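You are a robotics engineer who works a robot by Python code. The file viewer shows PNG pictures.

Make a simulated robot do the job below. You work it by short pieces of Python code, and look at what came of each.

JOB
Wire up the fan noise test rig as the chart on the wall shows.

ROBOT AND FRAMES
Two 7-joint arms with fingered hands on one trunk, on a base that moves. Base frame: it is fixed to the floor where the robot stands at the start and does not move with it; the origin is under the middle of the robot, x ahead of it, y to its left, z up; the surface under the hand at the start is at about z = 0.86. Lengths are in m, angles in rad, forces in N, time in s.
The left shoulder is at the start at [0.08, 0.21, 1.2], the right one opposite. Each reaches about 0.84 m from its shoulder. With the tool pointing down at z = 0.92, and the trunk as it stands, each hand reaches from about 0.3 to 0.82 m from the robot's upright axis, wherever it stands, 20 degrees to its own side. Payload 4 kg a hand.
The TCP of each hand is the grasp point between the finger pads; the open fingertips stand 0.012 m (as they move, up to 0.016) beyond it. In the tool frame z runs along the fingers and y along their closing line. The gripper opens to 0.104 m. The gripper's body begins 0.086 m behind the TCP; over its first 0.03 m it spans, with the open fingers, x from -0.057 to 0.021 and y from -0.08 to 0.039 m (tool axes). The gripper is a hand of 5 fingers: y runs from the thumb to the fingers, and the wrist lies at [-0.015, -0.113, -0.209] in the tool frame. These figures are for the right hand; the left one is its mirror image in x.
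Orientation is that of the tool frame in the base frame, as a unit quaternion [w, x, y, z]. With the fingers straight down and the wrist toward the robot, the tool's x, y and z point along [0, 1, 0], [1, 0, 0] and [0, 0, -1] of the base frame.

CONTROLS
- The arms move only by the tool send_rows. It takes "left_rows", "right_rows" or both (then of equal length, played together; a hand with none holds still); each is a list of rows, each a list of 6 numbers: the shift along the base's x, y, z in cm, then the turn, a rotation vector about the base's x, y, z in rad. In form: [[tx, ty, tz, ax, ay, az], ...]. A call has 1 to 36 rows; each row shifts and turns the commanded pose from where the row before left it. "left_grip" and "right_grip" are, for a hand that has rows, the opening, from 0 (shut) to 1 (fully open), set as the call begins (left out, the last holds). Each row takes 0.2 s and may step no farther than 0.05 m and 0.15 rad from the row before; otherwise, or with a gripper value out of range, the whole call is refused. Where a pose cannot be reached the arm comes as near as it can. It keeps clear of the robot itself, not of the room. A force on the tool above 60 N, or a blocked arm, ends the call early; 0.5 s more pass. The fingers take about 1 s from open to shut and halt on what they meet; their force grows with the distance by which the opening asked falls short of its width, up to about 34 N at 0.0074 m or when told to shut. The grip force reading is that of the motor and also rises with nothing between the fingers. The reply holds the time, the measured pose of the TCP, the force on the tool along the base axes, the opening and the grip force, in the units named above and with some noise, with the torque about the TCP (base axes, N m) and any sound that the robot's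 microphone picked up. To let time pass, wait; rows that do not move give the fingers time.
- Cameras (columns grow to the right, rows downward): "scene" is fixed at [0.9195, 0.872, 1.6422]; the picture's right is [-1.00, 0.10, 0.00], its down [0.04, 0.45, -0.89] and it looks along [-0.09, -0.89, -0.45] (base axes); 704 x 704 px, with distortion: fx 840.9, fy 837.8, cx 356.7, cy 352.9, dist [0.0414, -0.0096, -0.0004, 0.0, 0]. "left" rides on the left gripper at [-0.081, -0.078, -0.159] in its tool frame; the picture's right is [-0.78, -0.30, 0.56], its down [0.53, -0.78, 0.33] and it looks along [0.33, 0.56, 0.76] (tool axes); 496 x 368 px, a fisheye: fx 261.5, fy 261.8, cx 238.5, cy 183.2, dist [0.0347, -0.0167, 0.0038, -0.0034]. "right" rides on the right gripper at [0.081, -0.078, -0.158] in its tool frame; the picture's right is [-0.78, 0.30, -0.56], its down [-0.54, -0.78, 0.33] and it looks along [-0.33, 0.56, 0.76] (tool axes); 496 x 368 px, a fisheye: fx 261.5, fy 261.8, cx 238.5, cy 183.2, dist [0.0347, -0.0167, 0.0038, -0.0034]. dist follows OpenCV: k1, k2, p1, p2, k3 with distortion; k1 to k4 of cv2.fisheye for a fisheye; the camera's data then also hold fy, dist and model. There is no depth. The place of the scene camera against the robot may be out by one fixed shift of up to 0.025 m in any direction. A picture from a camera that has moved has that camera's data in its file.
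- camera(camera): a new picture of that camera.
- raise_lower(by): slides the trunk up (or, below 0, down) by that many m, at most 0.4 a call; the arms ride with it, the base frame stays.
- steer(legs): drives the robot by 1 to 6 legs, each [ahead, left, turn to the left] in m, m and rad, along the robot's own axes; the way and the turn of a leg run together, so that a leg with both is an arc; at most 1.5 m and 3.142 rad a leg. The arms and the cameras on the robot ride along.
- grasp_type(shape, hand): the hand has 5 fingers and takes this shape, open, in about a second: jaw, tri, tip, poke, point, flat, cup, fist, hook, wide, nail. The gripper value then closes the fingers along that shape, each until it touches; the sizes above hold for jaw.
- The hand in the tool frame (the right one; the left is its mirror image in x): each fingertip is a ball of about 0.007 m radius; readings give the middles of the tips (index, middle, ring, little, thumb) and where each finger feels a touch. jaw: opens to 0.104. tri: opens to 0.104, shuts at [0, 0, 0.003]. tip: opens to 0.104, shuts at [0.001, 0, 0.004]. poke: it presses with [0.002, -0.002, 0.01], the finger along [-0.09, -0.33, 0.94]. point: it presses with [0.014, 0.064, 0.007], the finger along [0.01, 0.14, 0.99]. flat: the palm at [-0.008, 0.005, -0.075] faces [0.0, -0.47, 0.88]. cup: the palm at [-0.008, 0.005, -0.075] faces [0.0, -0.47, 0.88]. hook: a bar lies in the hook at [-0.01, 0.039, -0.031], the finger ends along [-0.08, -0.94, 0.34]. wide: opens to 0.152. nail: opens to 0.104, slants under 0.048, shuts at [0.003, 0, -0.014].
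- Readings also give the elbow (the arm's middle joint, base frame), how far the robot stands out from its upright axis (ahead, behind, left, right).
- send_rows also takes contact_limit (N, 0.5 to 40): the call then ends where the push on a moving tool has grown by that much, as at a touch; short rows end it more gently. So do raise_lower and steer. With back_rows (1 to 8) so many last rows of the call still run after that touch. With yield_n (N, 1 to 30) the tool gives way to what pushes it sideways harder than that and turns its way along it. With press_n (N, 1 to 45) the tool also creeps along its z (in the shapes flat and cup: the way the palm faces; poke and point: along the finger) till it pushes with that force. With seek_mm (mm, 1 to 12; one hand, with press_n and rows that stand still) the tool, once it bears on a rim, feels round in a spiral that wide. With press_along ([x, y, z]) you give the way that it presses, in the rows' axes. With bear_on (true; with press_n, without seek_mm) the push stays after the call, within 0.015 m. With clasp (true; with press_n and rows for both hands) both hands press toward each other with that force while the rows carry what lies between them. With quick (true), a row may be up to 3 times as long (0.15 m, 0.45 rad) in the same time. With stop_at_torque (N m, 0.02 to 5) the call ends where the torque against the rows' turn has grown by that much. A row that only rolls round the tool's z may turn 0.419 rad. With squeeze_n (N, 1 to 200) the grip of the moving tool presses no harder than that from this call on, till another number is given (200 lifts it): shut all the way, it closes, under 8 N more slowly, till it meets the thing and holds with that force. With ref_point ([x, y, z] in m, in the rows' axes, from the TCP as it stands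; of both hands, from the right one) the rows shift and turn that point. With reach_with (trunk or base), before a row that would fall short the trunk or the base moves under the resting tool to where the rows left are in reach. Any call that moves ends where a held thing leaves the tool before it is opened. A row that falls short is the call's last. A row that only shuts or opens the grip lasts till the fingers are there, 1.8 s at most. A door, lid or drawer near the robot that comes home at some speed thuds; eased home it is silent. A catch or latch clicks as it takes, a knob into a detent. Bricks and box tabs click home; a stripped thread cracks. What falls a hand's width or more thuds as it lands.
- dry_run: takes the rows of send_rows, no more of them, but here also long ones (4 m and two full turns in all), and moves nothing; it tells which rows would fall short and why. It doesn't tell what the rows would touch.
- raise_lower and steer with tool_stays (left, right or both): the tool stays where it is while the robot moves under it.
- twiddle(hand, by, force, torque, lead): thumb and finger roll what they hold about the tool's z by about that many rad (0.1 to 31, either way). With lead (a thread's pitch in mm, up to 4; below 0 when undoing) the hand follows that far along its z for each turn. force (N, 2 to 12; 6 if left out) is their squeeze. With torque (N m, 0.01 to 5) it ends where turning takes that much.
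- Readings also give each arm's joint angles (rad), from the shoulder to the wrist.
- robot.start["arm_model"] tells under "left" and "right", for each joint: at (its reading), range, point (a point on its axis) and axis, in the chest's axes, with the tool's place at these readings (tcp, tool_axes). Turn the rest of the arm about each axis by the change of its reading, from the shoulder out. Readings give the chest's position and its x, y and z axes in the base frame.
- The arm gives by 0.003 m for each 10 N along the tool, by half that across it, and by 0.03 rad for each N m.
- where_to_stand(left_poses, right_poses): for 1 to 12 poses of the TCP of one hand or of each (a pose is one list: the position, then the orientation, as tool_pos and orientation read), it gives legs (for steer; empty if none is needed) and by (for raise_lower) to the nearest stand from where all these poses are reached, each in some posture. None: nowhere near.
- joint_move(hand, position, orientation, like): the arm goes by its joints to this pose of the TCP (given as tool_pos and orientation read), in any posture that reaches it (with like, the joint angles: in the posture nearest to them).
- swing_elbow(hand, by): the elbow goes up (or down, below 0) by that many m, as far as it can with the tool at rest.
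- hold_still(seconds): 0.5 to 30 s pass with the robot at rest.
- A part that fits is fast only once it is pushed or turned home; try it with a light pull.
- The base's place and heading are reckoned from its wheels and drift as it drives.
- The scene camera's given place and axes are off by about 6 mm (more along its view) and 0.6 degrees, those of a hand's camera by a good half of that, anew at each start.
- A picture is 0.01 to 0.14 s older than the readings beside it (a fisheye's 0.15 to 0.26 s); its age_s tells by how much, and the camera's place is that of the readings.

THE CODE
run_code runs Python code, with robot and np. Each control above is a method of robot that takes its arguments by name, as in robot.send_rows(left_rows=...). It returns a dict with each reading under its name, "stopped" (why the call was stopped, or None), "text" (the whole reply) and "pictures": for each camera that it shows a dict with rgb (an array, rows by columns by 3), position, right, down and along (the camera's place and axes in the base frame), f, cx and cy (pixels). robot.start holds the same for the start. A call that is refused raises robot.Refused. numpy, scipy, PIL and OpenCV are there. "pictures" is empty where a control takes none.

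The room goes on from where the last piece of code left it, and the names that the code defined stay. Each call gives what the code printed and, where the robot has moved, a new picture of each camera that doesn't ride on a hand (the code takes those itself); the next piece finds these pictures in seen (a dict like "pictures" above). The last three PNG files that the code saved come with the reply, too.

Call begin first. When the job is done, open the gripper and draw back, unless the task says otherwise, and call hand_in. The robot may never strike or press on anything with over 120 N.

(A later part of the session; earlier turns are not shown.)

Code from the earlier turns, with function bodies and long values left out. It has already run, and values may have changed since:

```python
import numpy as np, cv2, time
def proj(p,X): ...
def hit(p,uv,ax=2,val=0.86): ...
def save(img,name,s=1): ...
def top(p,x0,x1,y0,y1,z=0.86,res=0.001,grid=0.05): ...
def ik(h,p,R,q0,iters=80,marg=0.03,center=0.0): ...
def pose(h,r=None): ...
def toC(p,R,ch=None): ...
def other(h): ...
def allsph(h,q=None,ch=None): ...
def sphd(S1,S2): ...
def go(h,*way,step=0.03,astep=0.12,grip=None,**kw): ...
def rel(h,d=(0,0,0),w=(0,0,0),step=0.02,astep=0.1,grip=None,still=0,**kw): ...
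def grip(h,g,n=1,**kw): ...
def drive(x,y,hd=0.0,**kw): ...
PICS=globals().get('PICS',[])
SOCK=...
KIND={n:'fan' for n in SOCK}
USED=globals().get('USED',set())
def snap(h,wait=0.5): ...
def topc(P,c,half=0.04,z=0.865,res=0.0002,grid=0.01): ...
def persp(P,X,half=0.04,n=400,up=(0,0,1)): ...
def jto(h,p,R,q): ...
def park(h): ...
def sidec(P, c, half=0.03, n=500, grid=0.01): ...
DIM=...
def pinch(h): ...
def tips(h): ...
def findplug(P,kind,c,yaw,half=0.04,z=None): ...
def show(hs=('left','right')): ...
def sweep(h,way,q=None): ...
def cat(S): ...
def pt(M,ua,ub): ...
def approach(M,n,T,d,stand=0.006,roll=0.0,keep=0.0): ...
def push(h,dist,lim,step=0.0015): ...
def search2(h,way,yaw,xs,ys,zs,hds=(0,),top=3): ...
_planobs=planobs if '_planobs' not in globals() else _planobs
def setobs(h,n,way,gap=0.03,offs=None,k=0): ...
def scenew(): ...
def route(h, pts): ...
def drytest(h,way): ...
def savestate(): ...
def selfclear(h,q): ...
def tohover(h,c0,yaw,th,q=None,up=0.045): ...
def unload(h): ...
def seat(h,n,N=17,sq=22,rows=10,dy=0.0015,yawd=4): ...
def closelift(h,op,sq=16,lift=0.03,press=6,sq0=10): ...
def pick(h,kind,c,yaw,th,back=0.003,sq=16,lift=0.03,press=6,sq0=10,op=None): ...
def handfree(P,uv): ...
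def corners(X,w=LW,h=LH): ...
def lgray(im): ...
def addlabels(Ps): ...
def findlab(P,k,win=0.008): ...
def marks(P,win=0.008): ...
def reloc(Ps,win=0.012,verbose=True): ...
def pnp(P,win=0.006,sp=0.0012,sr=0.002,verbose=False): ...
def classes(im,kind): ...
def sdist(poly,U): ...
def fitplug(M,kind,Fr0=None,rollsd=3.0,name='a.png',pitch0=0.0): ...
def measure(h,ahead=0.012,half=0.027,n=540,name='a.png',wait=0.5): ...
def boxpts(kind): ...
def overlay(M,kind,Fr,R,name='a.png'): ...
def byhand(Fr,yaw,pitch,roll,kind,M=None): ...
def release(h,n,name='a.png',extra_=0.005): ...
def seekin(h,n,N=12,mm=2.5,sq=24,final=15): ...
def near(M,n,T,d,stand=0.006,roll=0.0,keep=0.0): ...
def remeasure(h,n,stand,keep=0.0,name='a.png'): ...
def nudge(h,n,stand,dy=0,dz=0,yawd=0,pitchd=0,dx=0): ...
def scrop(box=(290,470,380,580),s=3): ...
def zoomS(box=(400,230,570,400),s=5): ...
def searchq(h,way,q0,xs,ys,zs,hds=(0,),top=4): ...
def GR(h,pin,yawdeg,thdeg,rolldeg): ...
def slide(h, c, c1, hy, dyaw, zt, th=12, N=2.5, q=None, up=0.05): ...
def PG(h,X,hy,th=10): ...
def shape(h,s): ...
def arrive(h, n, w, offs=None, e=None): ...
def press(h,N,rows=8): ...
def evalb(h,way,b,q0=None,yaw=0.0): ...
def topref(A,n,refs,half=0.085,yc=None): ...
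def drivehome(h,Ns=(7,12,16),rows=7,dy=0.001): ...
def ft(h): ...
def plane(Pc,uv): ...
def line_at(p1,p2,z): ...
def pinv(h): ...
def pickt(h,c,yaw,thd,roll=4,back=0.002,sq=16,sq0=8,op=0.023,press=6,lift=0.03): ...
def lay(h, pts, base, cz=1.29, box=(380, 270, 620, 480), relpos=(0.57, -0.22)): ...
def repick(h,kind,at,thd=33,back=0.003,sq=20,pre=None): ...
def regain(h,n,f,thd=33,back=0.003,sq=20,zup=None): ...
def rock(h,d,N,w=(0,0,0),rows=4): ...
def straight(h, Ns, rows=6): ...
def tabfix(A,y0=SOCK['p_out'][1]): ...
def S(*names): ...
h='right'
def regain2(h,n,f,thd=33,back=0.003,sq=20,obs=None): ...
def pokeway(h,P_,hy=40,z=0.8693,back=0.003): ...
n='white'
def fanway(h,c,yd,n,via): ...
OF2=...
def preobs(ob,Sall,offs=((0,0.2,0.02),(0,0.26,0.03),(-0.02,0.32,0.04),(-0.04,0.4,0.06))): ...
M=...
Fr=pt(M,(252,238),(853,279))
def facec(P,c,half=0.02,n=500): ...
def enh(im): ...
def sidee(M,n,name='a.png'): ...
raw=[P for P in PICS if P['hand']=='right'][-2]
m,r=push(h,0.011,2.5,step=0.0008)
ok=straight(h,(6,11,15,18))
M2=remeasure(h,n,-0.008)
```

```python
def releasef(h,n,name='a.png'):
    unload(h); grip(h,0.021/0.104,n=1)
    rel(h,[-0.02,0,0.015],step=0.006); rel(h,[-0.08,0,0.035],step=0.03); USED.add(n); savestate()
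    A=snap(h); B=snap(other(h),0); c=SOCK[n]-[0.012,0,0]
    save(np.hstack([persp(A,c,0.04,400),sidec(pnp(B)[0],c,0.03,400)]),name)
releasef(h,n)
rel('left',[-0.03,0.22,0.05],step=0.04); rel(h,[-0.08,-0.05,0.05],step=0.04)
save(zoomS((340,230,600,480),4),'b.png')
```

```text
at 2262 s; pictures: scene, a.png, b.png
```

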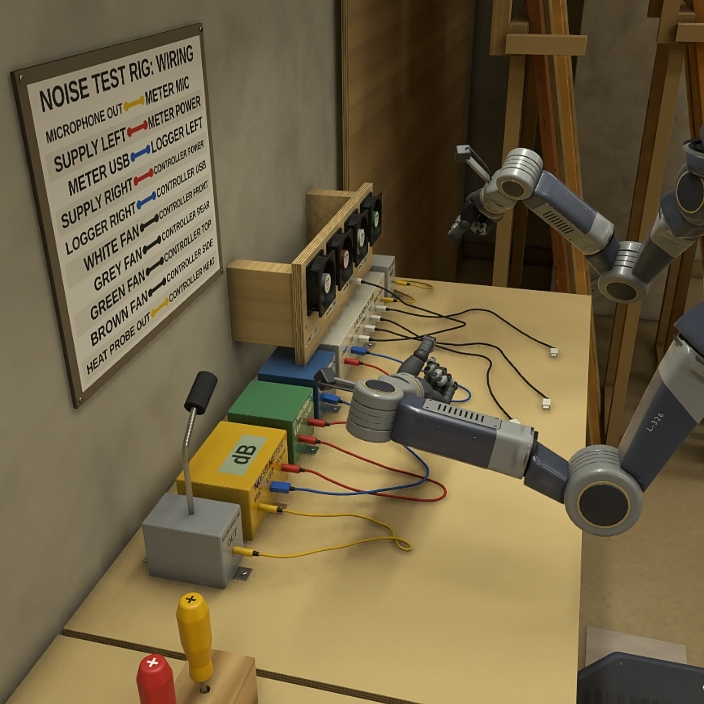

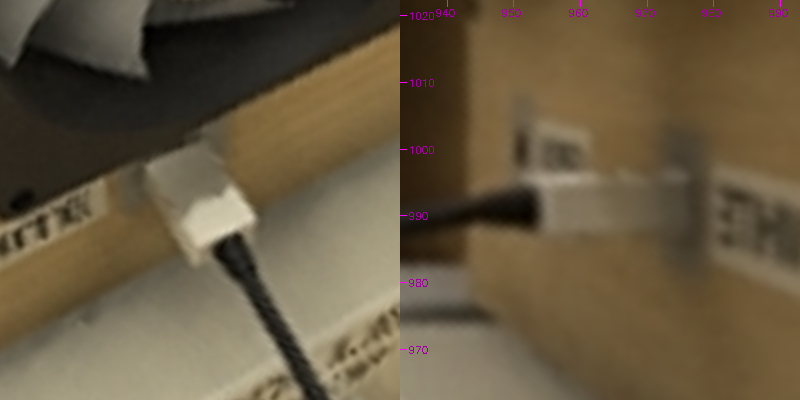

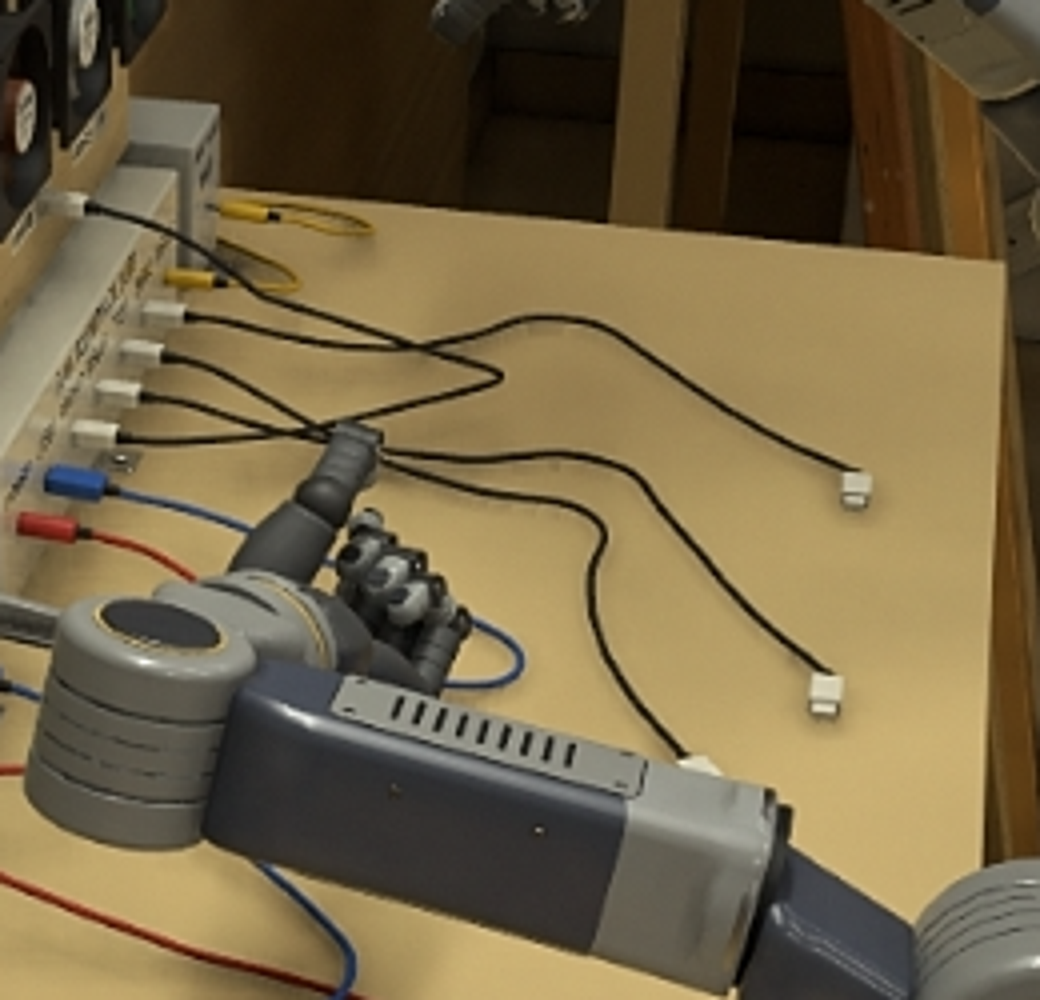

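```python
park('left')
n='grey'; c0=np.array([0.563,-0.235])
via=[([0.60,-0.22,0.96],65,36),([0.70,-0.20,1.0],30,38),([0.80,-0.18,1.0],5,36)]
w,e=fanway(h,c0,88,n,via)
o=search2(h,w+[e],np.radians(88),[0.2,0.24,0.28],[-0.05,0.0,0.05,0.1,0.15,0.2],[1.22,1.27,1.32],hds=(0,-0.2),top=8)
```

```text
plan right 0.14 (0.24, 0.0, 1.22, -0.2) [ 1.65  1.11 -2.18  1.98  1.2  -0.47  0.39] [-0.4   1.35 -0.6   0.24 -0.24 -1.34  2.21] m 0.14 q2 0.58 c 0.079
  plan right 0.13 (0.24, 0.05, 1.22, -0.2) [ 1.73  1.1  -2.09  1.88  1.53 -0.58  0.02] [-0.25  1.29 -0.73  0.41 -0.1  -1.37  2.16] m 0.13 q2 0.72 c 0.079
  plan right 0.13 (0.24, 0.05, 1.27, -0.2) [ 1.7   1.04 -2.18  1.75  1.6  -0.48 -0.13] [-0.3   1.24 -0.65  0.29 -0.21 -1.25  2.22] m 0.13 q2 0.45 c 0.079
  plan right 0.10 (0.24, 0.1, 1.32, -0.2) [ 1.77  0.86 -2.06  1.48  1.74 -0.68 -0.51] [-0.23  1.2  -0.71  0.2  -0.18 -1.08  2.25] m 0.10 q2 0.43 c 0.079
  plan right 0.09 (0.24, 0.1, 1.27, -0.2) [ 1.78  0.95 -2.02  1.63  1.69 -0.71 -0.34] [-0.17  1.21 -0.73  0.39 -0.13 -1.23  2.16] m 0.09 q2 0.59 c 0.079
  plan right 0.08 (0.28, -0.05, 1.27, -0.2) [ 1.69  1.03 -2.48  1.99  0.62 -0.31  0.82] [-0.48  1.16 -0.47  0.43 -0.4  -1.44  2.3 ] m 0.08 q2 0.17 c 0.079
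  plan right 0.06 (0.28, 0.0, 1.22, -0.2) [ 1.68  1.27 -2.35  2.06  1.18 -0.28  0.45] [-0.32  1.14 -0.53  0.68 -0.33 -1.55  2.15] m 0.06 q2 0.50 c 0.057
  plan right 0.06 (0.24, 0.1, 1.22, -0.2) [ 1.81  1.   -1.92  1.76  1.63 -0.81 -0.19] [-0.12  1.28 -0.84  0.49  0.   -1.34  2.12] m 0.06 q2 0.83 c 0.079
at 2267 s; pictures: scene
```

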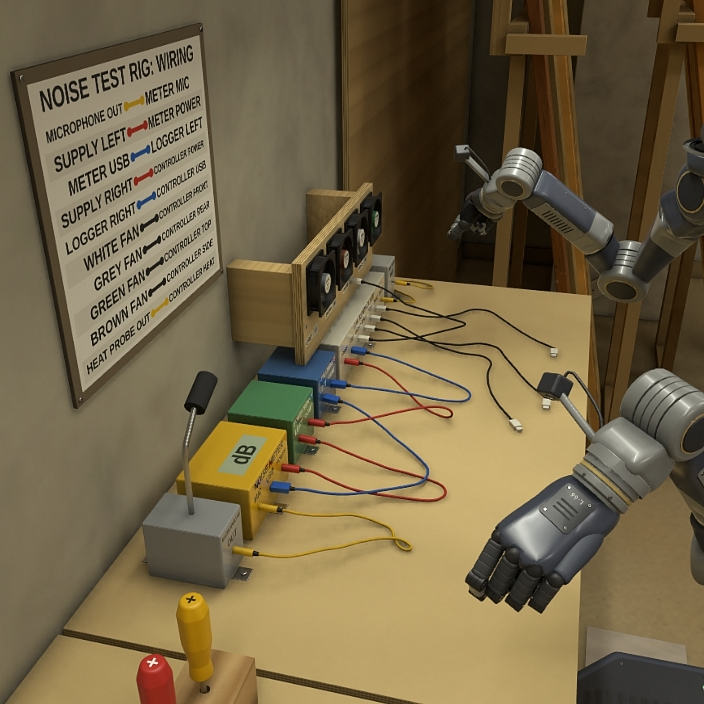

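```python
w1=route(h,[([c0[0],c0[1],0.868],88,33),([c0[0],c0[1],0.897],88,33)]+via[:2])
o=search2(h,w1,np.radians(88),[0.05,0.1,0.15],[0.0,0.05,0.1,0.15],[1.27],top=3)
evalb(h,[w1[-1]]+w[-3:]+[e],(0.26,0.185,1.27,0.0),yaw=0.5)
drive(0.1,0.1)
evalb(h,w1,(0.1,0.1,1.27,0.0),yaw=np.radians(88))
tohover(h,c0,np.radians(88),np.radians(33)); show()
A=snap(h); reloc([A],win=0.015); f,im=findplug(A,'fan',c0,np.radians(88),half=0.035); save(im,'a.png'); save(A['rgb'],'b.png')
```

```text
plan right 0.45 (0.05, 0.15, 1.27, 0.0) [ 1.32  0.8  -1.28  1.04  1.57 -0.98 -0.41] [ 0.89  0.8  -1.03  1.39  0.22 -1.05  1.52] m 0.48 q2 0.77 c 0.145
  plan right 0.42 (0.05, 0.1, 1.27, 0.0) [ 1.36  0.75 -1.36  1.2   1.46 -0.91 -0.26] [ 0.78  0.76 -1.02  1.44  0.12 -1.12  1.61] m 0.47 q2 0.71 c 0.145
  plan right 0.38 (0.05, 0.05, 1.27, 0.0) [ 1.36  0.69 -1.43  1.32  1.33 -0.86 -0.11] [ 0.66  0.73 -0.99  1.46  0.02 -1.2   1.69] m 0.50 q2 0.63 c 0.145
   (0.26, 0.185, 1.27, 0.0) e 0.0000 m 0.52 c 0.079 q2 0.21 [ 1.32  0.06 -0.69  2.06  0.25 -1.25  0.68] [ 0.35  0.93 -0.61  0.93 -0.25 -1.34  1.93] False
   (0.1, 0.1, 1.27, 0.0) e 0.0000 m 0.24 c 0.145 q2 0.57 [ 1.6   0.7  -1.51  1.36  1.44 -0.94 -0.27] [ 0.92  0.62 -1.05  1.65  0.06 -1.19  1.54] True
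t 2273.8 base [0.1077 0.0927 0.0046] cz 1.27
  left [0.4346 0.6269 1.062 ] z [ 0.32 -0.01 -0.95] F [ 0.1 -1.   0.7] op 0.0215 q [ 1.59  0.45 -0.53  2.1   0.45 -1.6   0.29]
  right [ 0.5493 -0.2597  0.8907] z [ 0.02  0.54 -0.84] F [0.2 0.2 0.9] op 0.0208 q [ 1.69  0.68 -1.38  1.46  1.38 -1.13 -0.27]
reloc n=4 [-3.4  0.7 -0.1 -0.4] med px 0.06
   plug fan [ 0.5627 -0.2317] yaw 90.0 len 29.8 wid 14.6
at 2274 s; pictures: scene, a.png, b.png
```

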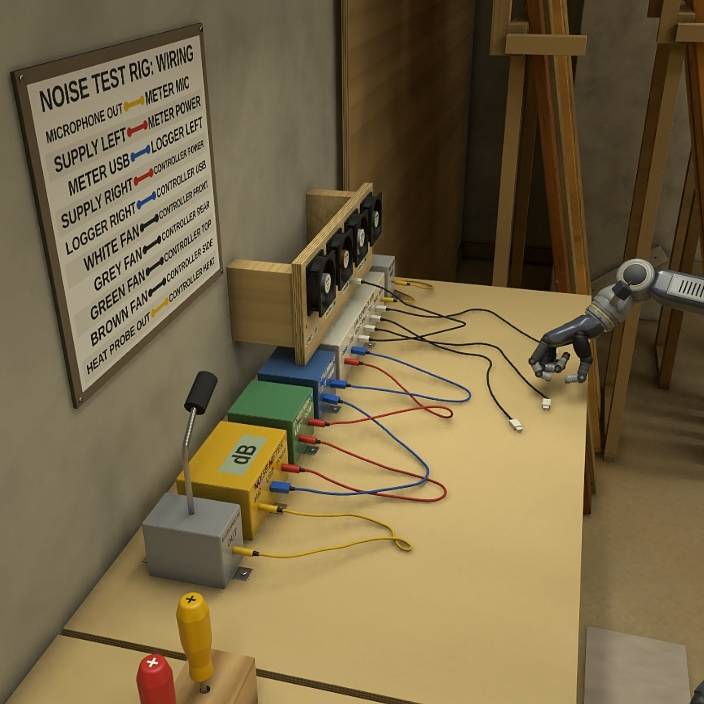

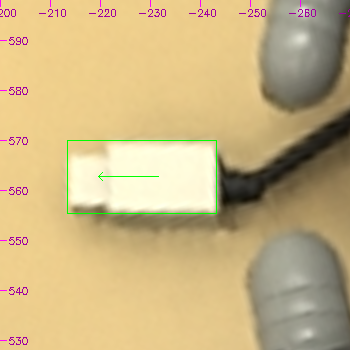

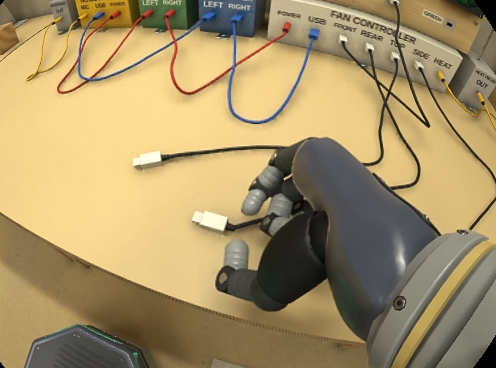

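```python
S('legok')
w,e=fanway(h,f[0],np.degrees(f[1]),n,via)
for b in [(0.25,0.1,1.27,0),(0.24,0.13,1.27,0),(0.23,0.16,1.27,0),(0.27,0.07,1.27,0),(0.25,0.1,1.22,0),(0.27,0.1,1.27,-0.15)]:
    evalb(h,w[-3:]+[e],b,yaw=0.1)
```

```text
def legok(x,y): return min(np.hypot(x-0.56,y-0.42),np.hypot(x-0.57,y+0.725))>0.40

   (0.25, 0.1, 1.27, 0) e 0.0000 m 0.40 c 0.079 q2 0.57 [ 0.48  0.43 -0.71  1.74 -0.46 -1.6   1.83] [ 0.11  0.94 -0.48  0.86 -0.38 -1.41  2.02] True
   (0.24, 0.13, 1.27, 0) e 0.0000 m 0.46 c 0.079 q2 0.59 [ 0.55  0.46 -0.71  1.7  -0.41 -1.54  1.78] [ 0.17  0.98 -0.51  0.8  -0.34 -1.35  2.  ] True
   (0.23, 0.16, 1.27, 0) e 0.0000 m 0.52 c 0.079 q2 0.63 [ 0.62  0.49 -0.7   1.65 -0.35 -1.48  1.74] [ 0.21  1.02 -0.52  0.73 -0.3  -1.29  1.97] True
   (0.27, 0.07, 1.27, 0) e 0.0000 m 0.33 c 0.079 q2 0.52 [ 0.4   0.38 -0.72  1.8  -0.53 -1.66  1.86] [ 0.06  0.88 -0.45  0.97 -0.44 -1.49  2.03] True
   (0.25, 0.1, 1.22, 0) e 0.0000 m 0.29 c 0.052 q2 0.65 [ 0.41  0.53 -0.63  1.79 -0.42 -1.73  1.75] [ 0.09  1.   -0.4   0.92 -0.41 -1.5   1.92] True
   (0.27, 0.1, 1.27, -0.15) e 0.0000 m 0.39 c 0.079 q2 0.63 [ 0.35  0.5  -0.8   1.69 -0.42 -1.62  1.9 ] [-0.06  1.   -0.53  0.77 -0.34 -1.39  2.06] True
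at 2274 s; pictures: none, as the robot has not moved
```

```python
def measuref(h,name='a.png',ahead=0.012,half=0.027,n_=540):
    o=other(h); B=snap(o,0.6); A=snap(h,0); tips(h)
    B,nb=pnp(B); c=pinch(h)+[ahead,0,-0.003]
    M=dict(A=A,B=B,c=c,half=half,n=n_,h=h); print('   side marks',nb,'c',c)
    save(np.hstack([topc(A,c,half,z=c[2],res=2*half/n_),sidec(B,c,half,n_)]),name); return M
ok=pick(h,'fan',f[0],f[1],np.radians(33),sq=22,back=0.0045); print(ok)
if ok:
    k=[i for i,x in enumerate(w) if x[0][0]>0.78][0]; print(k,len(w))
    r=go(h,*w[2:k+1],step=0.022,astep=0.11); drive(0.245,0.125,tool_stays='right'); tips(h)
    A=snap(h,0.3); reloc([A],win=0.015)
    go(h,w[-2],step=0.02); A=snap(h,0.5); reloc([A],win=0.012)
    r=go(h,w[-1],step=0.012); setobs(h,n,[w[-1],e],offs=OF2); M=measuref(h); save(np.hstack([M['A']['rgb'],M['B']['rgb']]),'b.png')
```

```text
[stopped in row 7 (right hand): contact]
   touch [(1.0, 9.8, -9.3), None, (-34.1, 21.5, -30.0), None, (0.7, -13.3, -12.8)] op 0.0128 gf 10.2 F [-0.7  0.4  5.5] pinch [ 0.5627 -0.2372  0.8682] 
   touch [(1.8, 6.1, -10.3), None, None, None, (-0.2, -7.7, -12.2)] op 0.0074 gf 9.4 F [ 0.2  0.7 -0.8] pinch [ 0.5634 -0.2364  0.8957] 
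True
5 8
   touch [(2.3, 6.6, -9.8), None, None, None, (-0.5, -8.1, -12.1)] op 0.0074 gf 10.3 F [ 0.4 -0.5  0.5] pinch [ 0.7958 -0.1786  0.9988] 
Traceback (most recent call last):
  File "code326", line 10, in <module>
    A=snap(h,0.3); reloc([A],win=0.015)
Refused: 0.3 is not a number from 0.5 to 30
at 2289 s; pictures: scene
```

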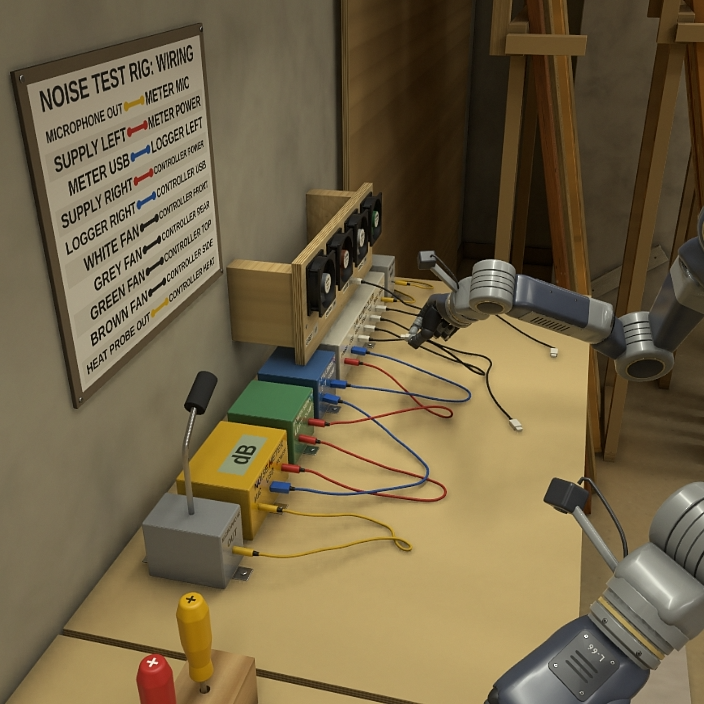

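```python
A=snap(h,0); reloc([A],win=0.015)
go(h,w[-2],step=0.02); A=snap(h,0.5); reloc([A],win=0.012)
r=go(h,w[-1],step=0.012); setobs(h,n,[w[-1],e],offs=OF2); M=measuref(h); save(np.hstack([M['A']['rgb'],M['B']['rgb']]),'b.png')
```

```text
reloc n=19 [ 4.2  1.8 -0.5 -0.4] med px 0.11
reloc n=8 [-1.9  0.9  0.7 -0.3] med px 0.17
  obs 6 4.23 [ 0.7772 -0.0709  1.0041] [-0.27 -0.93  0.23] [-0.27  0.95 -0.36  0.53  1.47 -1.31  1.43] (-0.05, 0.25, 0.06) (417, 90) socks 0
   touch [(2.1, 6.1, -10.0), None, None, None, (0.8, -8.2, -12.7)] op 0.0074 gf 9.6 F [ 0.1 -0.3 -0.2] pinch [ 0.9222 -0.1741  0.9931] 
   side marks 3 c [ 0.9342 -0.1741  0.9901]
at 2299 s; pictures: scene, a.png, b.png
```

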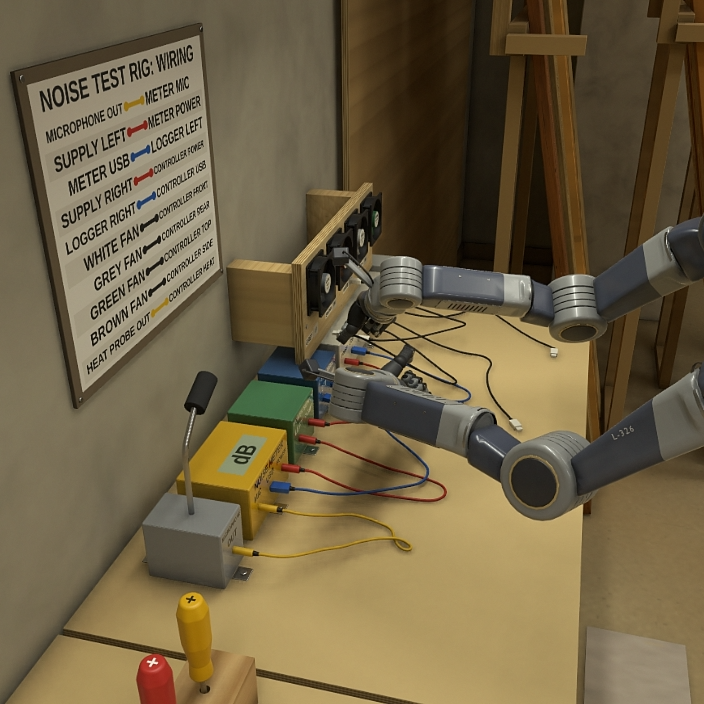

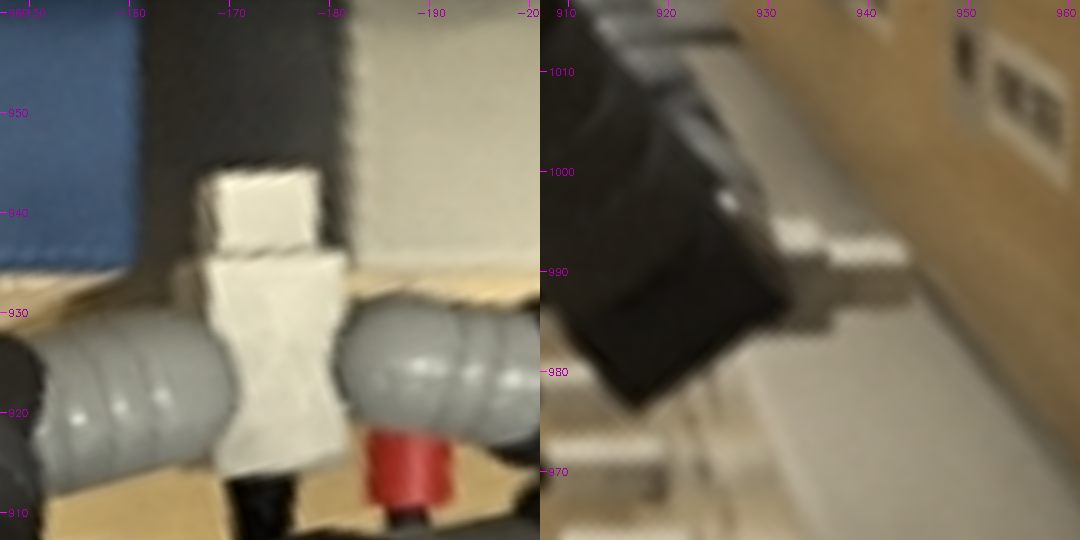

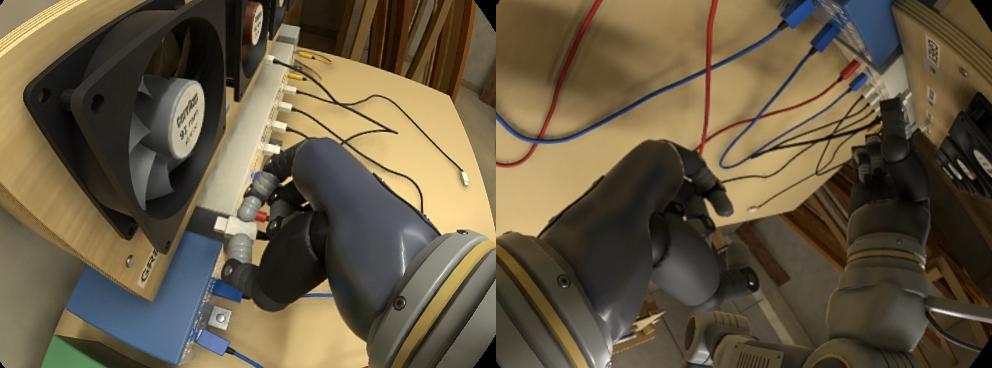

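```python
Fr=pt(M,(259,256),(826,277)); T,d,roll=byhand(Fr,3.0,0.0,0,'fan',M)
save(np.hstack([facec(A,SOCK[n]),facec(M['B'],SOCK[n])]),'a.png'); print(marks(A).keys(),marks(M['B']).keys())
```

```text
pt [ 0.9357 -0.1732  0.9896] [array([0., 0.]), array([ 0., -0.])]
dict_keys(['grey', 'brown', 'l_lefta', 'l_leftb', 'l_righta', 'l_rightb', 'greya', 'browna', 'whitea', 'greena']) dict_keys(['grey', 'greya', 'browna'])
at 2299 s; pictures: b.png, a.png
```

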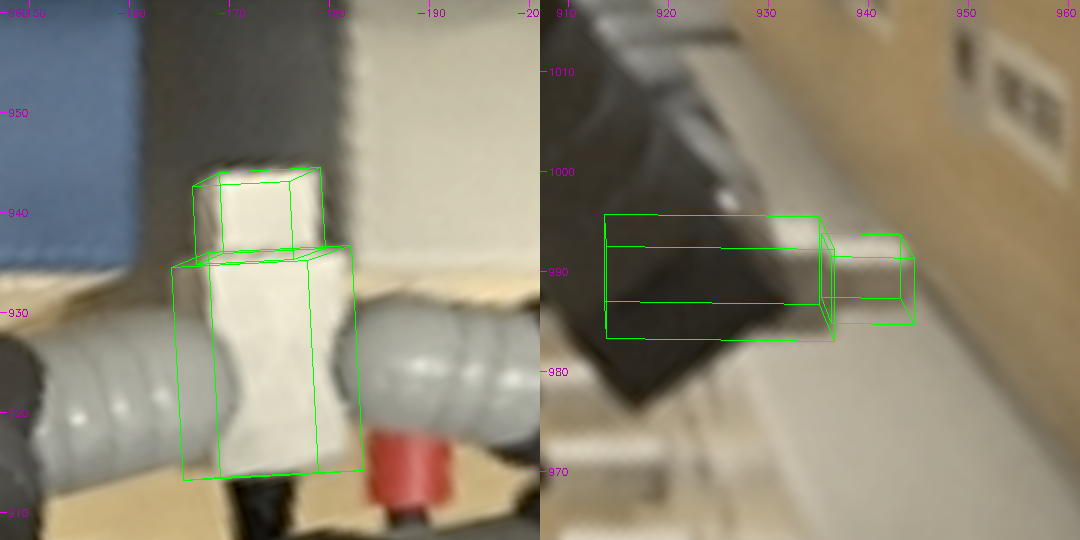

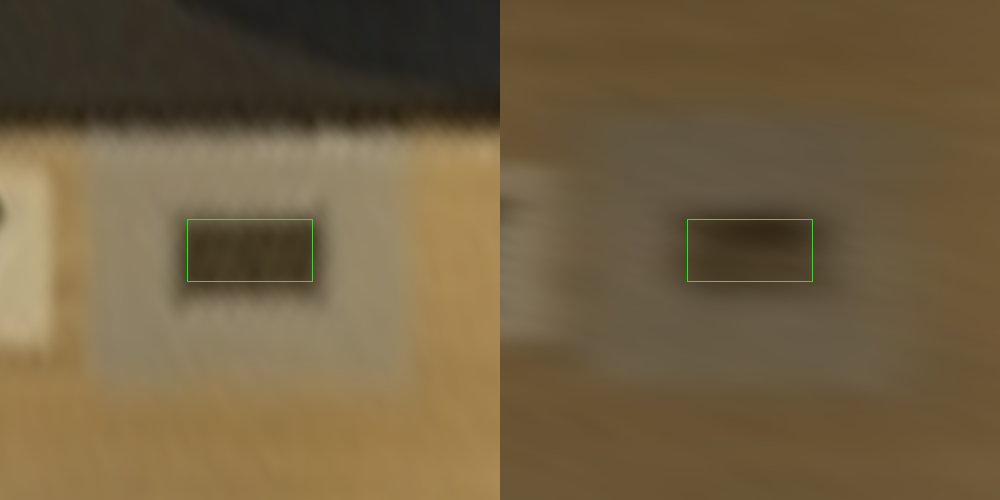

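```python
def remeasuref(h,n,stand,name='a.png'):
    kind=KIND[n]; B=snap(other(h)); A=snap(h,0); B,nb=pnp(B); tips(h); print('   side marks',nb)
    M=dict(A=A,B=B,c=SOCK[n]-[stand+0.008,0,0],half=0.02,n=520,h=h)
    overlay(M,kind,SOCK[n]-[stand+DIM[kind]['T'],0,0],np.eye(3),name); save(sidee(M,n),'b.png'); return M
T,d,roll=byhand(Fr+[0,0.0003,0.0001],2.3,0.5,0,'fan')
if approach(M,n,T,d,stand=0.005): print(M['p1']+M['R1']@pinv(h)); M2=remeasuref(h,n,0.005)
```

```text
pitch 0.5 yaw 2.3 new tilt 33.4 clear 0.005
   observer aside 0.00 gap 0.055
   arrival error [-1.4  0.3  0.2]
[ 0.9485 -0.1741  0.9958]
   touch [(2.1, 5.7, -10.2), None, None, None, (0.4, -7.0, -12.9)] op 0.0074 gf 10.6 F [-0.3  0.1  0.1] pinch [ 0.9471 -0.1738  0.9959] 
   side marks 1
at 2302 s; pictures: scene, a.png, b.png
```

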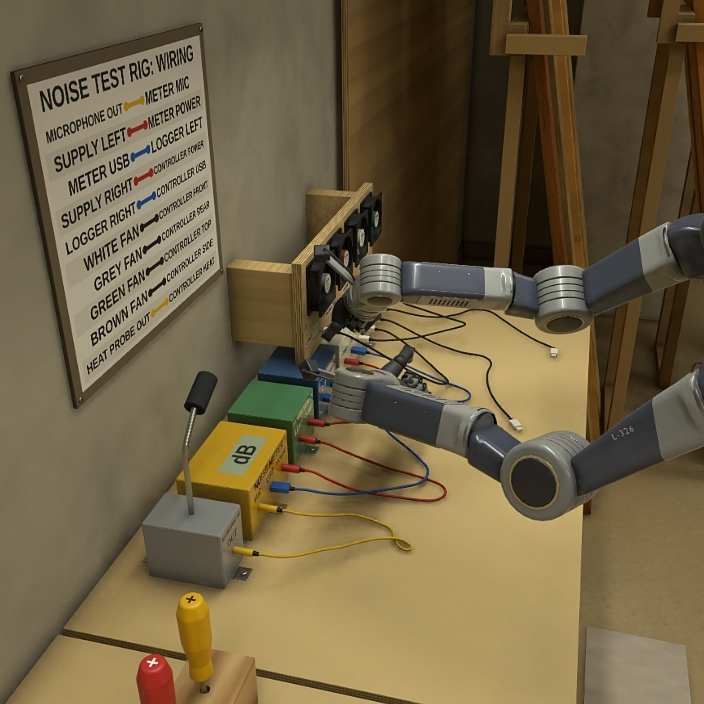

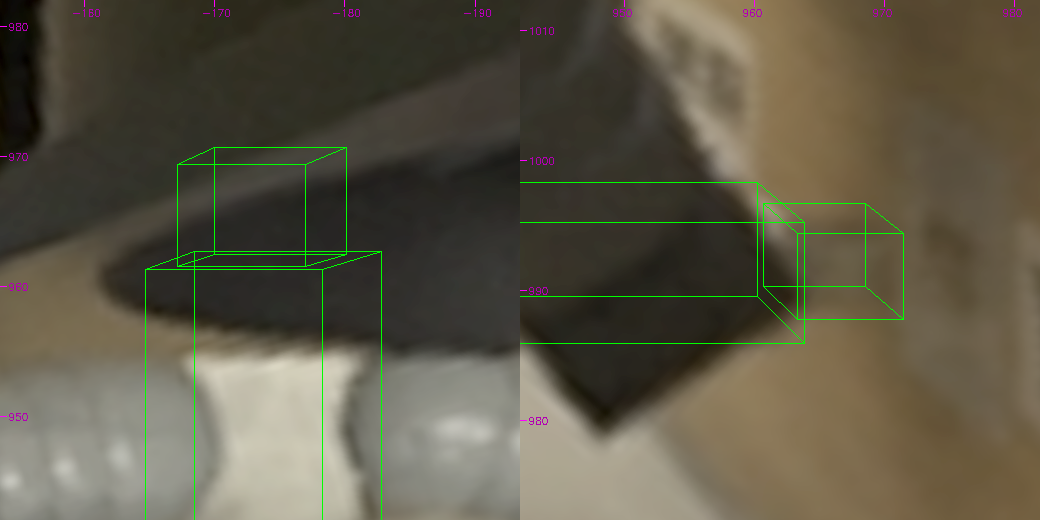

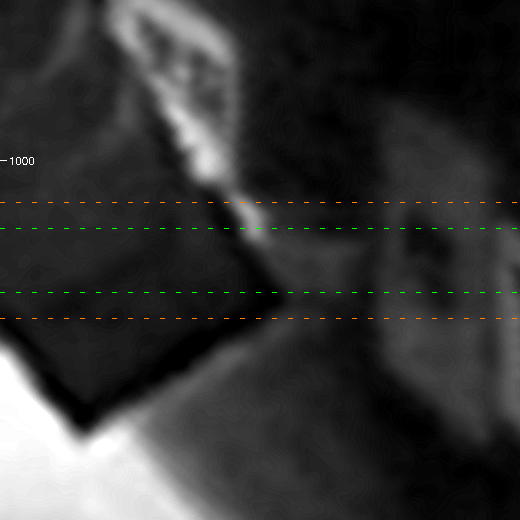

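```python
rel(h,[0,-0.0007,0.0],still=2); tips(h); m,r=push(h,0.012,2.5,step=0.0008); M2=remeasuref(h,n,0.005-m)
```

```text
touch [(1.4, 6.1, -10.5), None, None, None, (-0.3, -8.4, -13.2)] op 0.0074 gf 10.3 F [ 0.1 -0.2  0. ] pinch [ 0.9471 -0.1739  0.996 ] 
   [stopped in row 11 (right hand): contact]
   moved [ 8.3 -0.1  0.8]
   touch [(1.4, 5.9, -9.0), None, None, None, (0.4, -8.0, -11.8)] op 0.0071 gf 15.1 F [-1.3 -1.1  0.9] pinch [ 0.9553 -0.1739  0.9968] 
   touch [(-0.3, 6.3, -9.2), None, None, None, (0.4, -7.6, -9.2)] op 0.007 gf 10.2 F [-1.4  0.2 -0.1] pinch [ 0.9558 -0.1725  0.9964] 
   side marks 1
at 2306 s; pictures: scene, a.png, b.png
```

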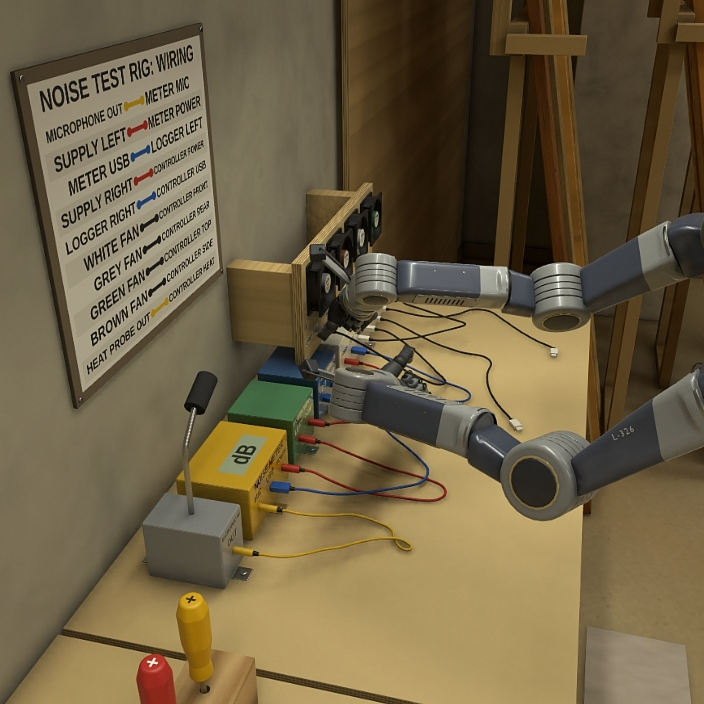

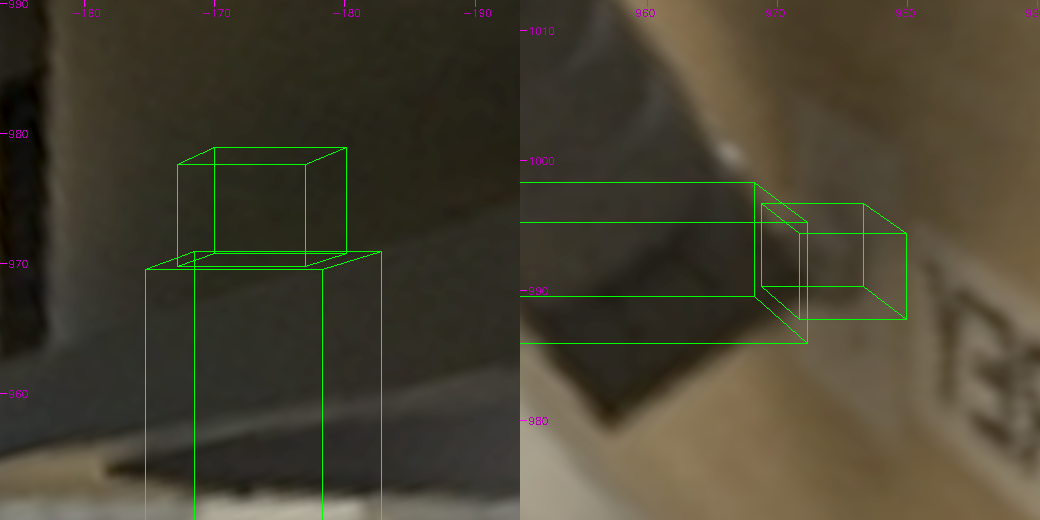

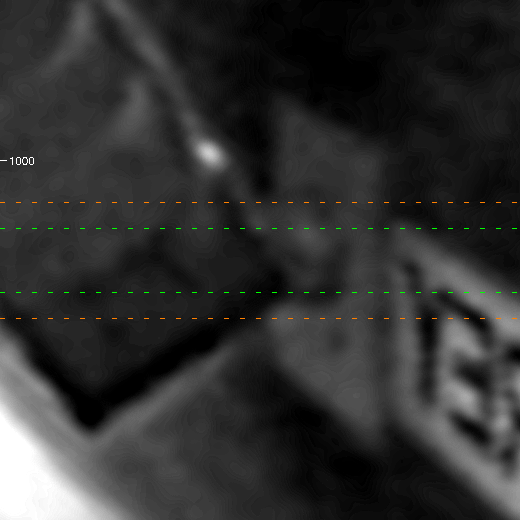

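```python
rel(h,[0,-0.0005,-0.0004]); grip(h,0.0,squeeze_n=24); ok=straight(h,(6,11,15,18)); print(ok)
if ok:
    releasef(h,n); rel('left',[-0.05,0.12,0.08],step=0.04); rel(h,[-0.08,-0.05,0.05],step=0.04); park('left')
    save(top(scenew(),0.45,1.0,-0.75,0.1,res=0.0008),'b.png')
else: M2=remeasuref(h,n,-0.008)
```

```text
N 6 moved [ 0.5 -2.6  1.4]
   touch [(0.5, 6.2, -9.3), None, None, None, (0.0, -7.9, -9.5)] op 0.0069 gf 24.3 F [-3.5  0.9 -0.3] pinch [ 0.956  -0.1755  0.9976] 
   N 11 moved [3.2 1.1 0.6]
   touch [(-0.2, 5.8, -9.0), None, None, None, (0.3, -8.1, -10.2)] op 0.0069 gf 23.9 F [-7.5  0.6 -0.2] pinch [ 0.9592 -0.1744  0.9982] 
   [heard: snap]
   N 15 moved [ 3.3 -0.1 -0.3]
   touch [(0.1, 5.9, -8.2), None, None, None, (-0.9, -7.9, -10.3)] op 0.007 gf 24.2 F [-10.2   1.4  -0. ] pinch [ 0.9625 -0.1745  0.9979] HEARD snap
True
at 2324 s; pictures: scene, a.png, b.png
```

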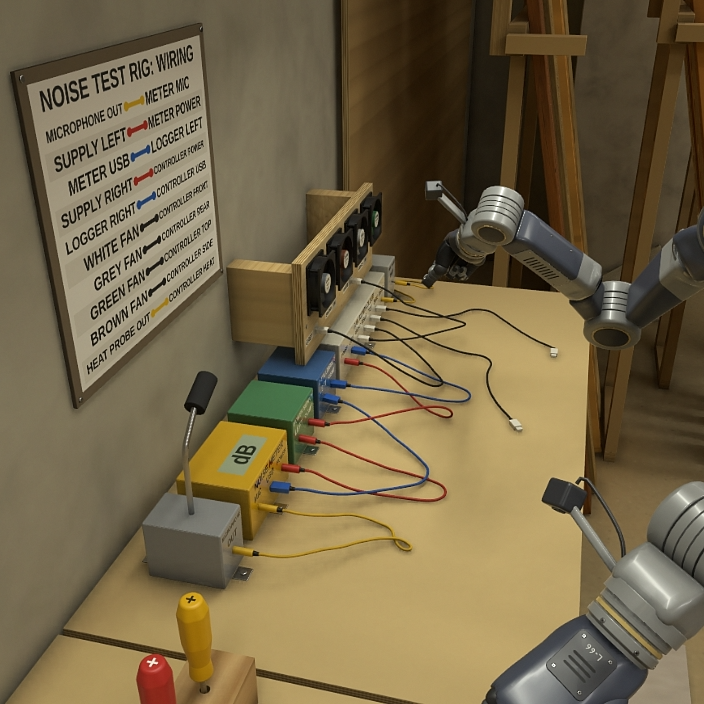

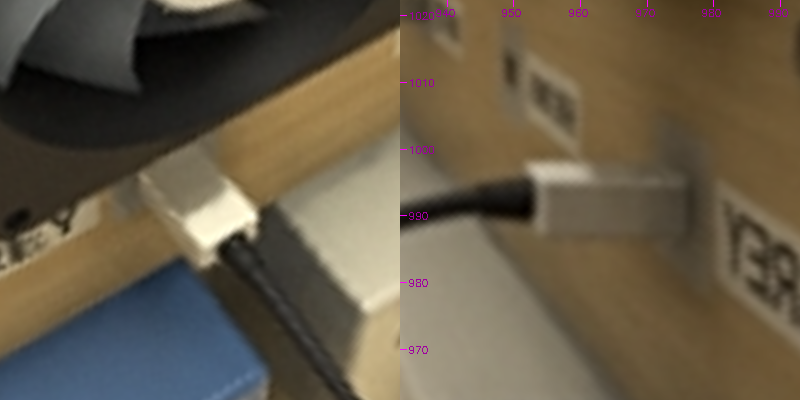

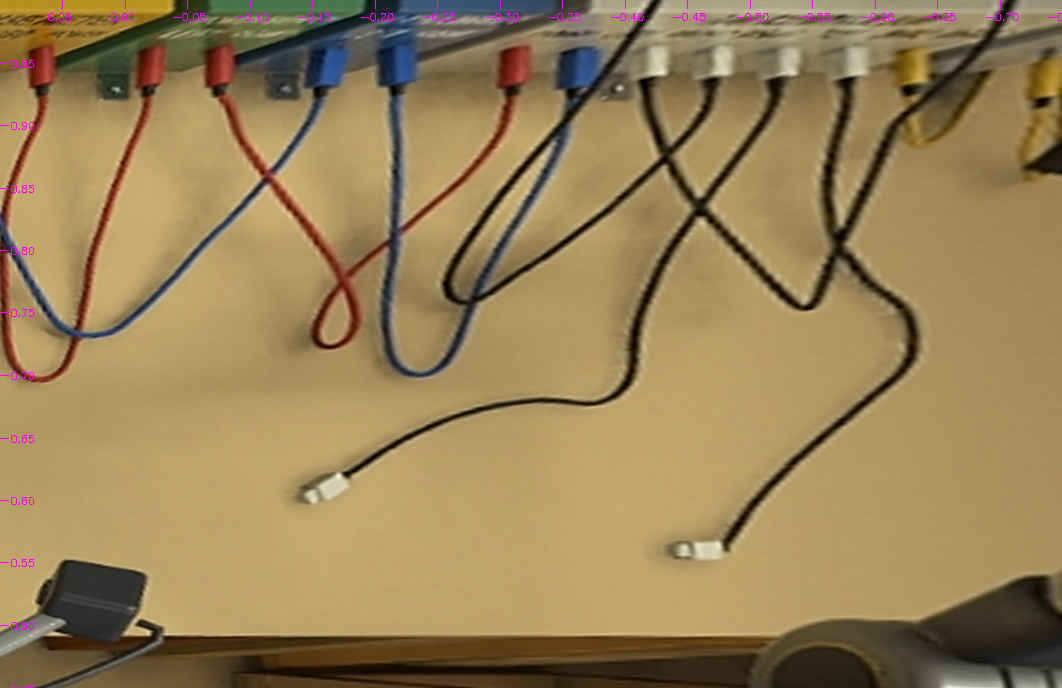

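```python
n='green'; c0=np.array([0.61,-0.145])
via=[([0.615,-0.20,0.97],90,36),([0.65,-0.36,1.02],50,38),([0.72,-0.49,1.02],15,38),([0.81,-0.53,1.005],0,36)]
w,e=fanway(h,c0,117,n,via)
o=search2(h,w+[e],np.radians(117),[0.2,0.23,0.26],[-0.25,-0.2,-0.15,-0.1,-0.05,0.0],[1.22,1.27,1.32],hds=(0,),top=5)
w1=route(h,[([c0[0],c0[1],0.868],117,33),([c0[0],c0[1],0.897],117,33)]+via)
o1=search2(h,w1,np.radians(117),[0.08,0.12,0.16],[-0.15,-0.1,-0.05,0.0,0.05],[1.27],top=4)
```

```text
plan right 0.29 (0.2, -0.1, 1.22, 0.0) [ 1.19  0.61 -1.68  1.77  1.07 -0.95  0.18] [ 0.34  1.28 -0.73  0.42 -0.   -1.11  1.86] m 0.29 q2 0.54 c 0.062
  plan right 0.24 (0.2, -0.15, 1.22, 0.0) [ 1.    0.56 -1.62  1.75  0.93 -0.93  0.33] [ 0.27  1.24 -0.66  0.51 -0.1  -1.2   1.91] m 0.28 q2 0.41 c 0.062
  plan right 0.24 (0.2, -0.15, 1.27, 0.0) [ 1.06  0.47 -1.68  1.62  0.94 -0.84  0.18] [ 0.26  1.2  -0.77  0.41 -0.05 -1.1   2.  ] m 0.25 q2 0.40 c 0.062
  plan right 0.20 (0.23, -0.15, 1.27, 0.0) [ 1.21  0.51 -1.89  1.71  0.89 -0.79  0.26] [ 0.4   1.11 -0.9   0.7   0.02 -1.23  2.03] m 0.20 q2 0.52 c 0.062
  plan right 0.20 (0.26, -0.2, 1.32, 0.0) [ 1.14  0.42 -2.03  1.6   0.69 -0.61  0.41] [ 0.37  0.95 -0.89  0.84 -0.12 -1.29  2.14] m 0.20 q2 0.44 c 0.062
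  plan right 0.41 (0.08, 0.0, 1.27, 0.0) [ 0.87  0.77 -1.3   1.12  1.52 -0.98 -0.37] [ 0.54  1.2  -0.77  0.44  0.05 -0.9   1.8 ] m 0.41 q2 0.73 c 0.141
  plan right 0.40 (0.08, -0.05, 1.27, 0.0) [ 0.78  0.74 -1.31  1.16  1.44 -0.91 -0.25] [ 0.51  1.13 -0.76  0.61 -0.02 -1.03  1.87] m 0.57 q2 0.67 c 0.141
  plan right 0.40 (0.12, 0.05, 1.27, 0.0) [ 1.11  0.74 -1.4   1.23  1.54 -1.06 -0.45] [ 0.7   1.13 -0.74  0.59  0.08 -0.91  1.67] m 0.40 q2 0.71 c 0.141
  plan right 0.37 (0.12, 0.0, 1.27, 0.0) [ 1.05  0.7  -1.41  1.29  1.45 -0.99 -0.32] [ 0.67  1.05 -0.74  0.77 -0.   -1.04  1.75] m 0.44 q2 0.62 c 0.139
at 2324 s; pictures: none, as the robot has not moved
```

```python
def poly(P,k=6):
    P=np.array(P,float); return np.vstack([a+(b-a)*t for a,b in zip(P[:-1],P[1:]) for t in np.linspace(0,1,k)])
STR=[poly([(0.95,-0.1735,0.992),(0.91,-0.175,0.98),(0.86,-0.185,0.945),(0.81,-0.2,0.905),(0.76,-0.22,0.875)]),poly([(0.95,-0.4135,0.992),(0.91,-0.415,0.98),(0.87,-0.42,0.95),(0.81,-0.44,0.92),(0.75,-0.47,0.89)])]
def strgap(S_): X=np.vstack(STR); return sphd(S_,(X,np.full(len(X),0.003)))
def setobs2(h,n,way,offs):
    Sw=sweep(h,[pose(h)]+way); o=[]
    for of in offs: o+=_planobs(other(h),SOCK[n]-[0.03,0,0],cat(Sw),Sw[-1],verbose=False,offs=[of])[:3]
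    o=[(a,strgap(allsph(other(h),a[3]))) for a in o]; print([(a[4],round(g,3)) for a,g in o])
    o=[a for a,g in o if g>0.02]
    for a in o[:6]:
        _,p,R,q=a[:4]; up=np.array([-0.02,0.03,0.07]); q1,er=ik(other(h),*toC(p+up,R),q,iters=40,center=0.05)
        if er>1e-3 or sphd(allsph(other(h),q1),allsph(h))<0.03: continue
        try: jto(other(h),p+up,R,q1); go(other(h),(p,R),step=0.03); print('   observer',a[4],a[5],p); return True
        except (AssertionError,robot.Refused) as e_: print('   obs failed',e_)
    raise RuntimeError('no observer')
drive(0.12,0.125); drive(0.12,-0.04)
tohover(h,c0,np.radians(117),np.radians(33),o1[3][2]); show()
A=snap(h); reloc([A],win=0.015); f,im=findplug(A,'fan',c0,np.radians(117),half=0.035); save(im,'a.png'); save(A['rgb'],'b.png')
```

```text
t 2333.3 base [ 0.1216 -0.0372  0.0016] cz 1.2725
  left [0.4528 0.4975 1.0609] z [ 0.32 -0.01 -0.95] F [-0.4  0.1 -0.1] op 0.0215 q [ 1.56  0.44 -0.5   2.09  0.44 -1.6   0.27]
  right [ 0.6079 -0.173   0.891 ] z [-0.24  0.49 -0.84] F [1.  0.3 0. ] op 0.0214 q [ 1.08  0.68 -1.35  1.42  1.36 -1.08 -0.22]
reloc n=9 [-3.1 -3.  -0.5 -1.2] med px 0.07
   plug fan [ 0.6096 -0.1451] yaw 120.5 len 30.3 wid 14.8
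at 2334 s; pictures: scene, a.png, b.png
```

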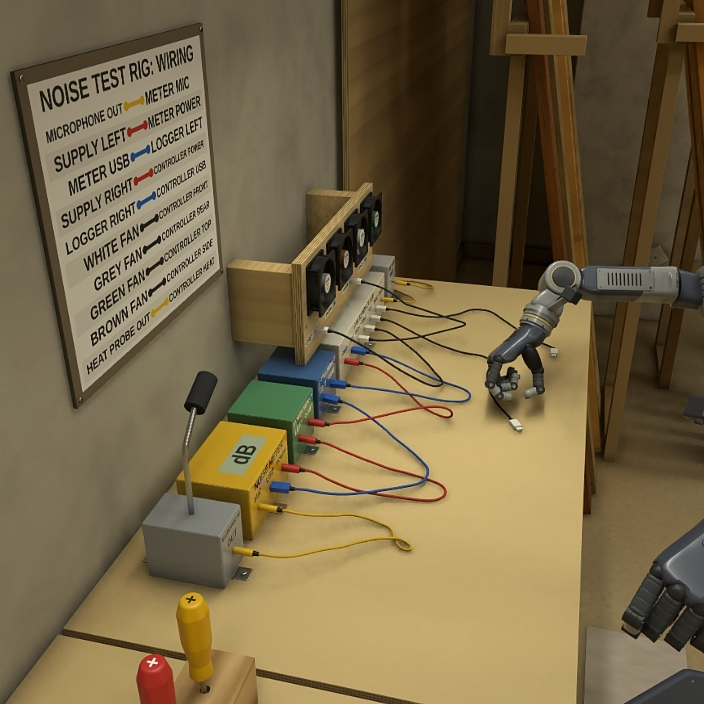

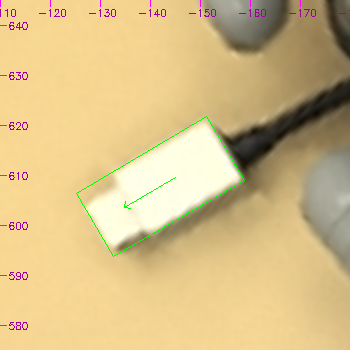

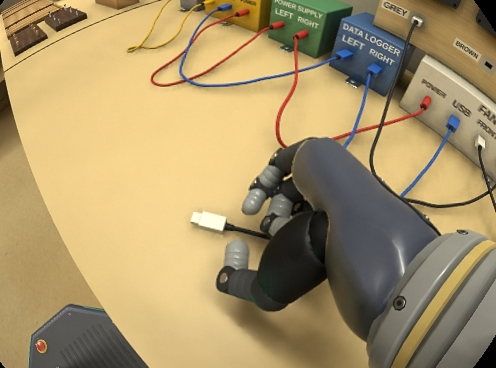

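```python
via=[([0.62,-0.20,0.98],95,37),([0.665,-0.35,1.04],55,40),([0.72,-0.49,1.035],18,39),([0.79,-0.535,1.01],0,36)]
w,e=fanway(h,f[0],np.degrees(f[1]),n,via); print(len(w),drytest(h,w[:-2]))
ok=pick(h,'fan',f[0],f[1],np.radians(33),sq=22,back=0.0045); print(ok)
if ok:
    r=go(h,*w[2:-2],step=0.022,astep=0.11); tips(h); save(zoomS((340,230,600,480),4),'a.png')
```

```text
10 True
   [stopped in row 3 (right hand): contact]
   odd touch height 0.8746378054607534
   touch None op 0.024 gf 0.1 F [-0.5  0.1  0.2] pinch [ 0.6123 -0.1493  0.8746] 
False
at 2337 s; pictures: scene
```

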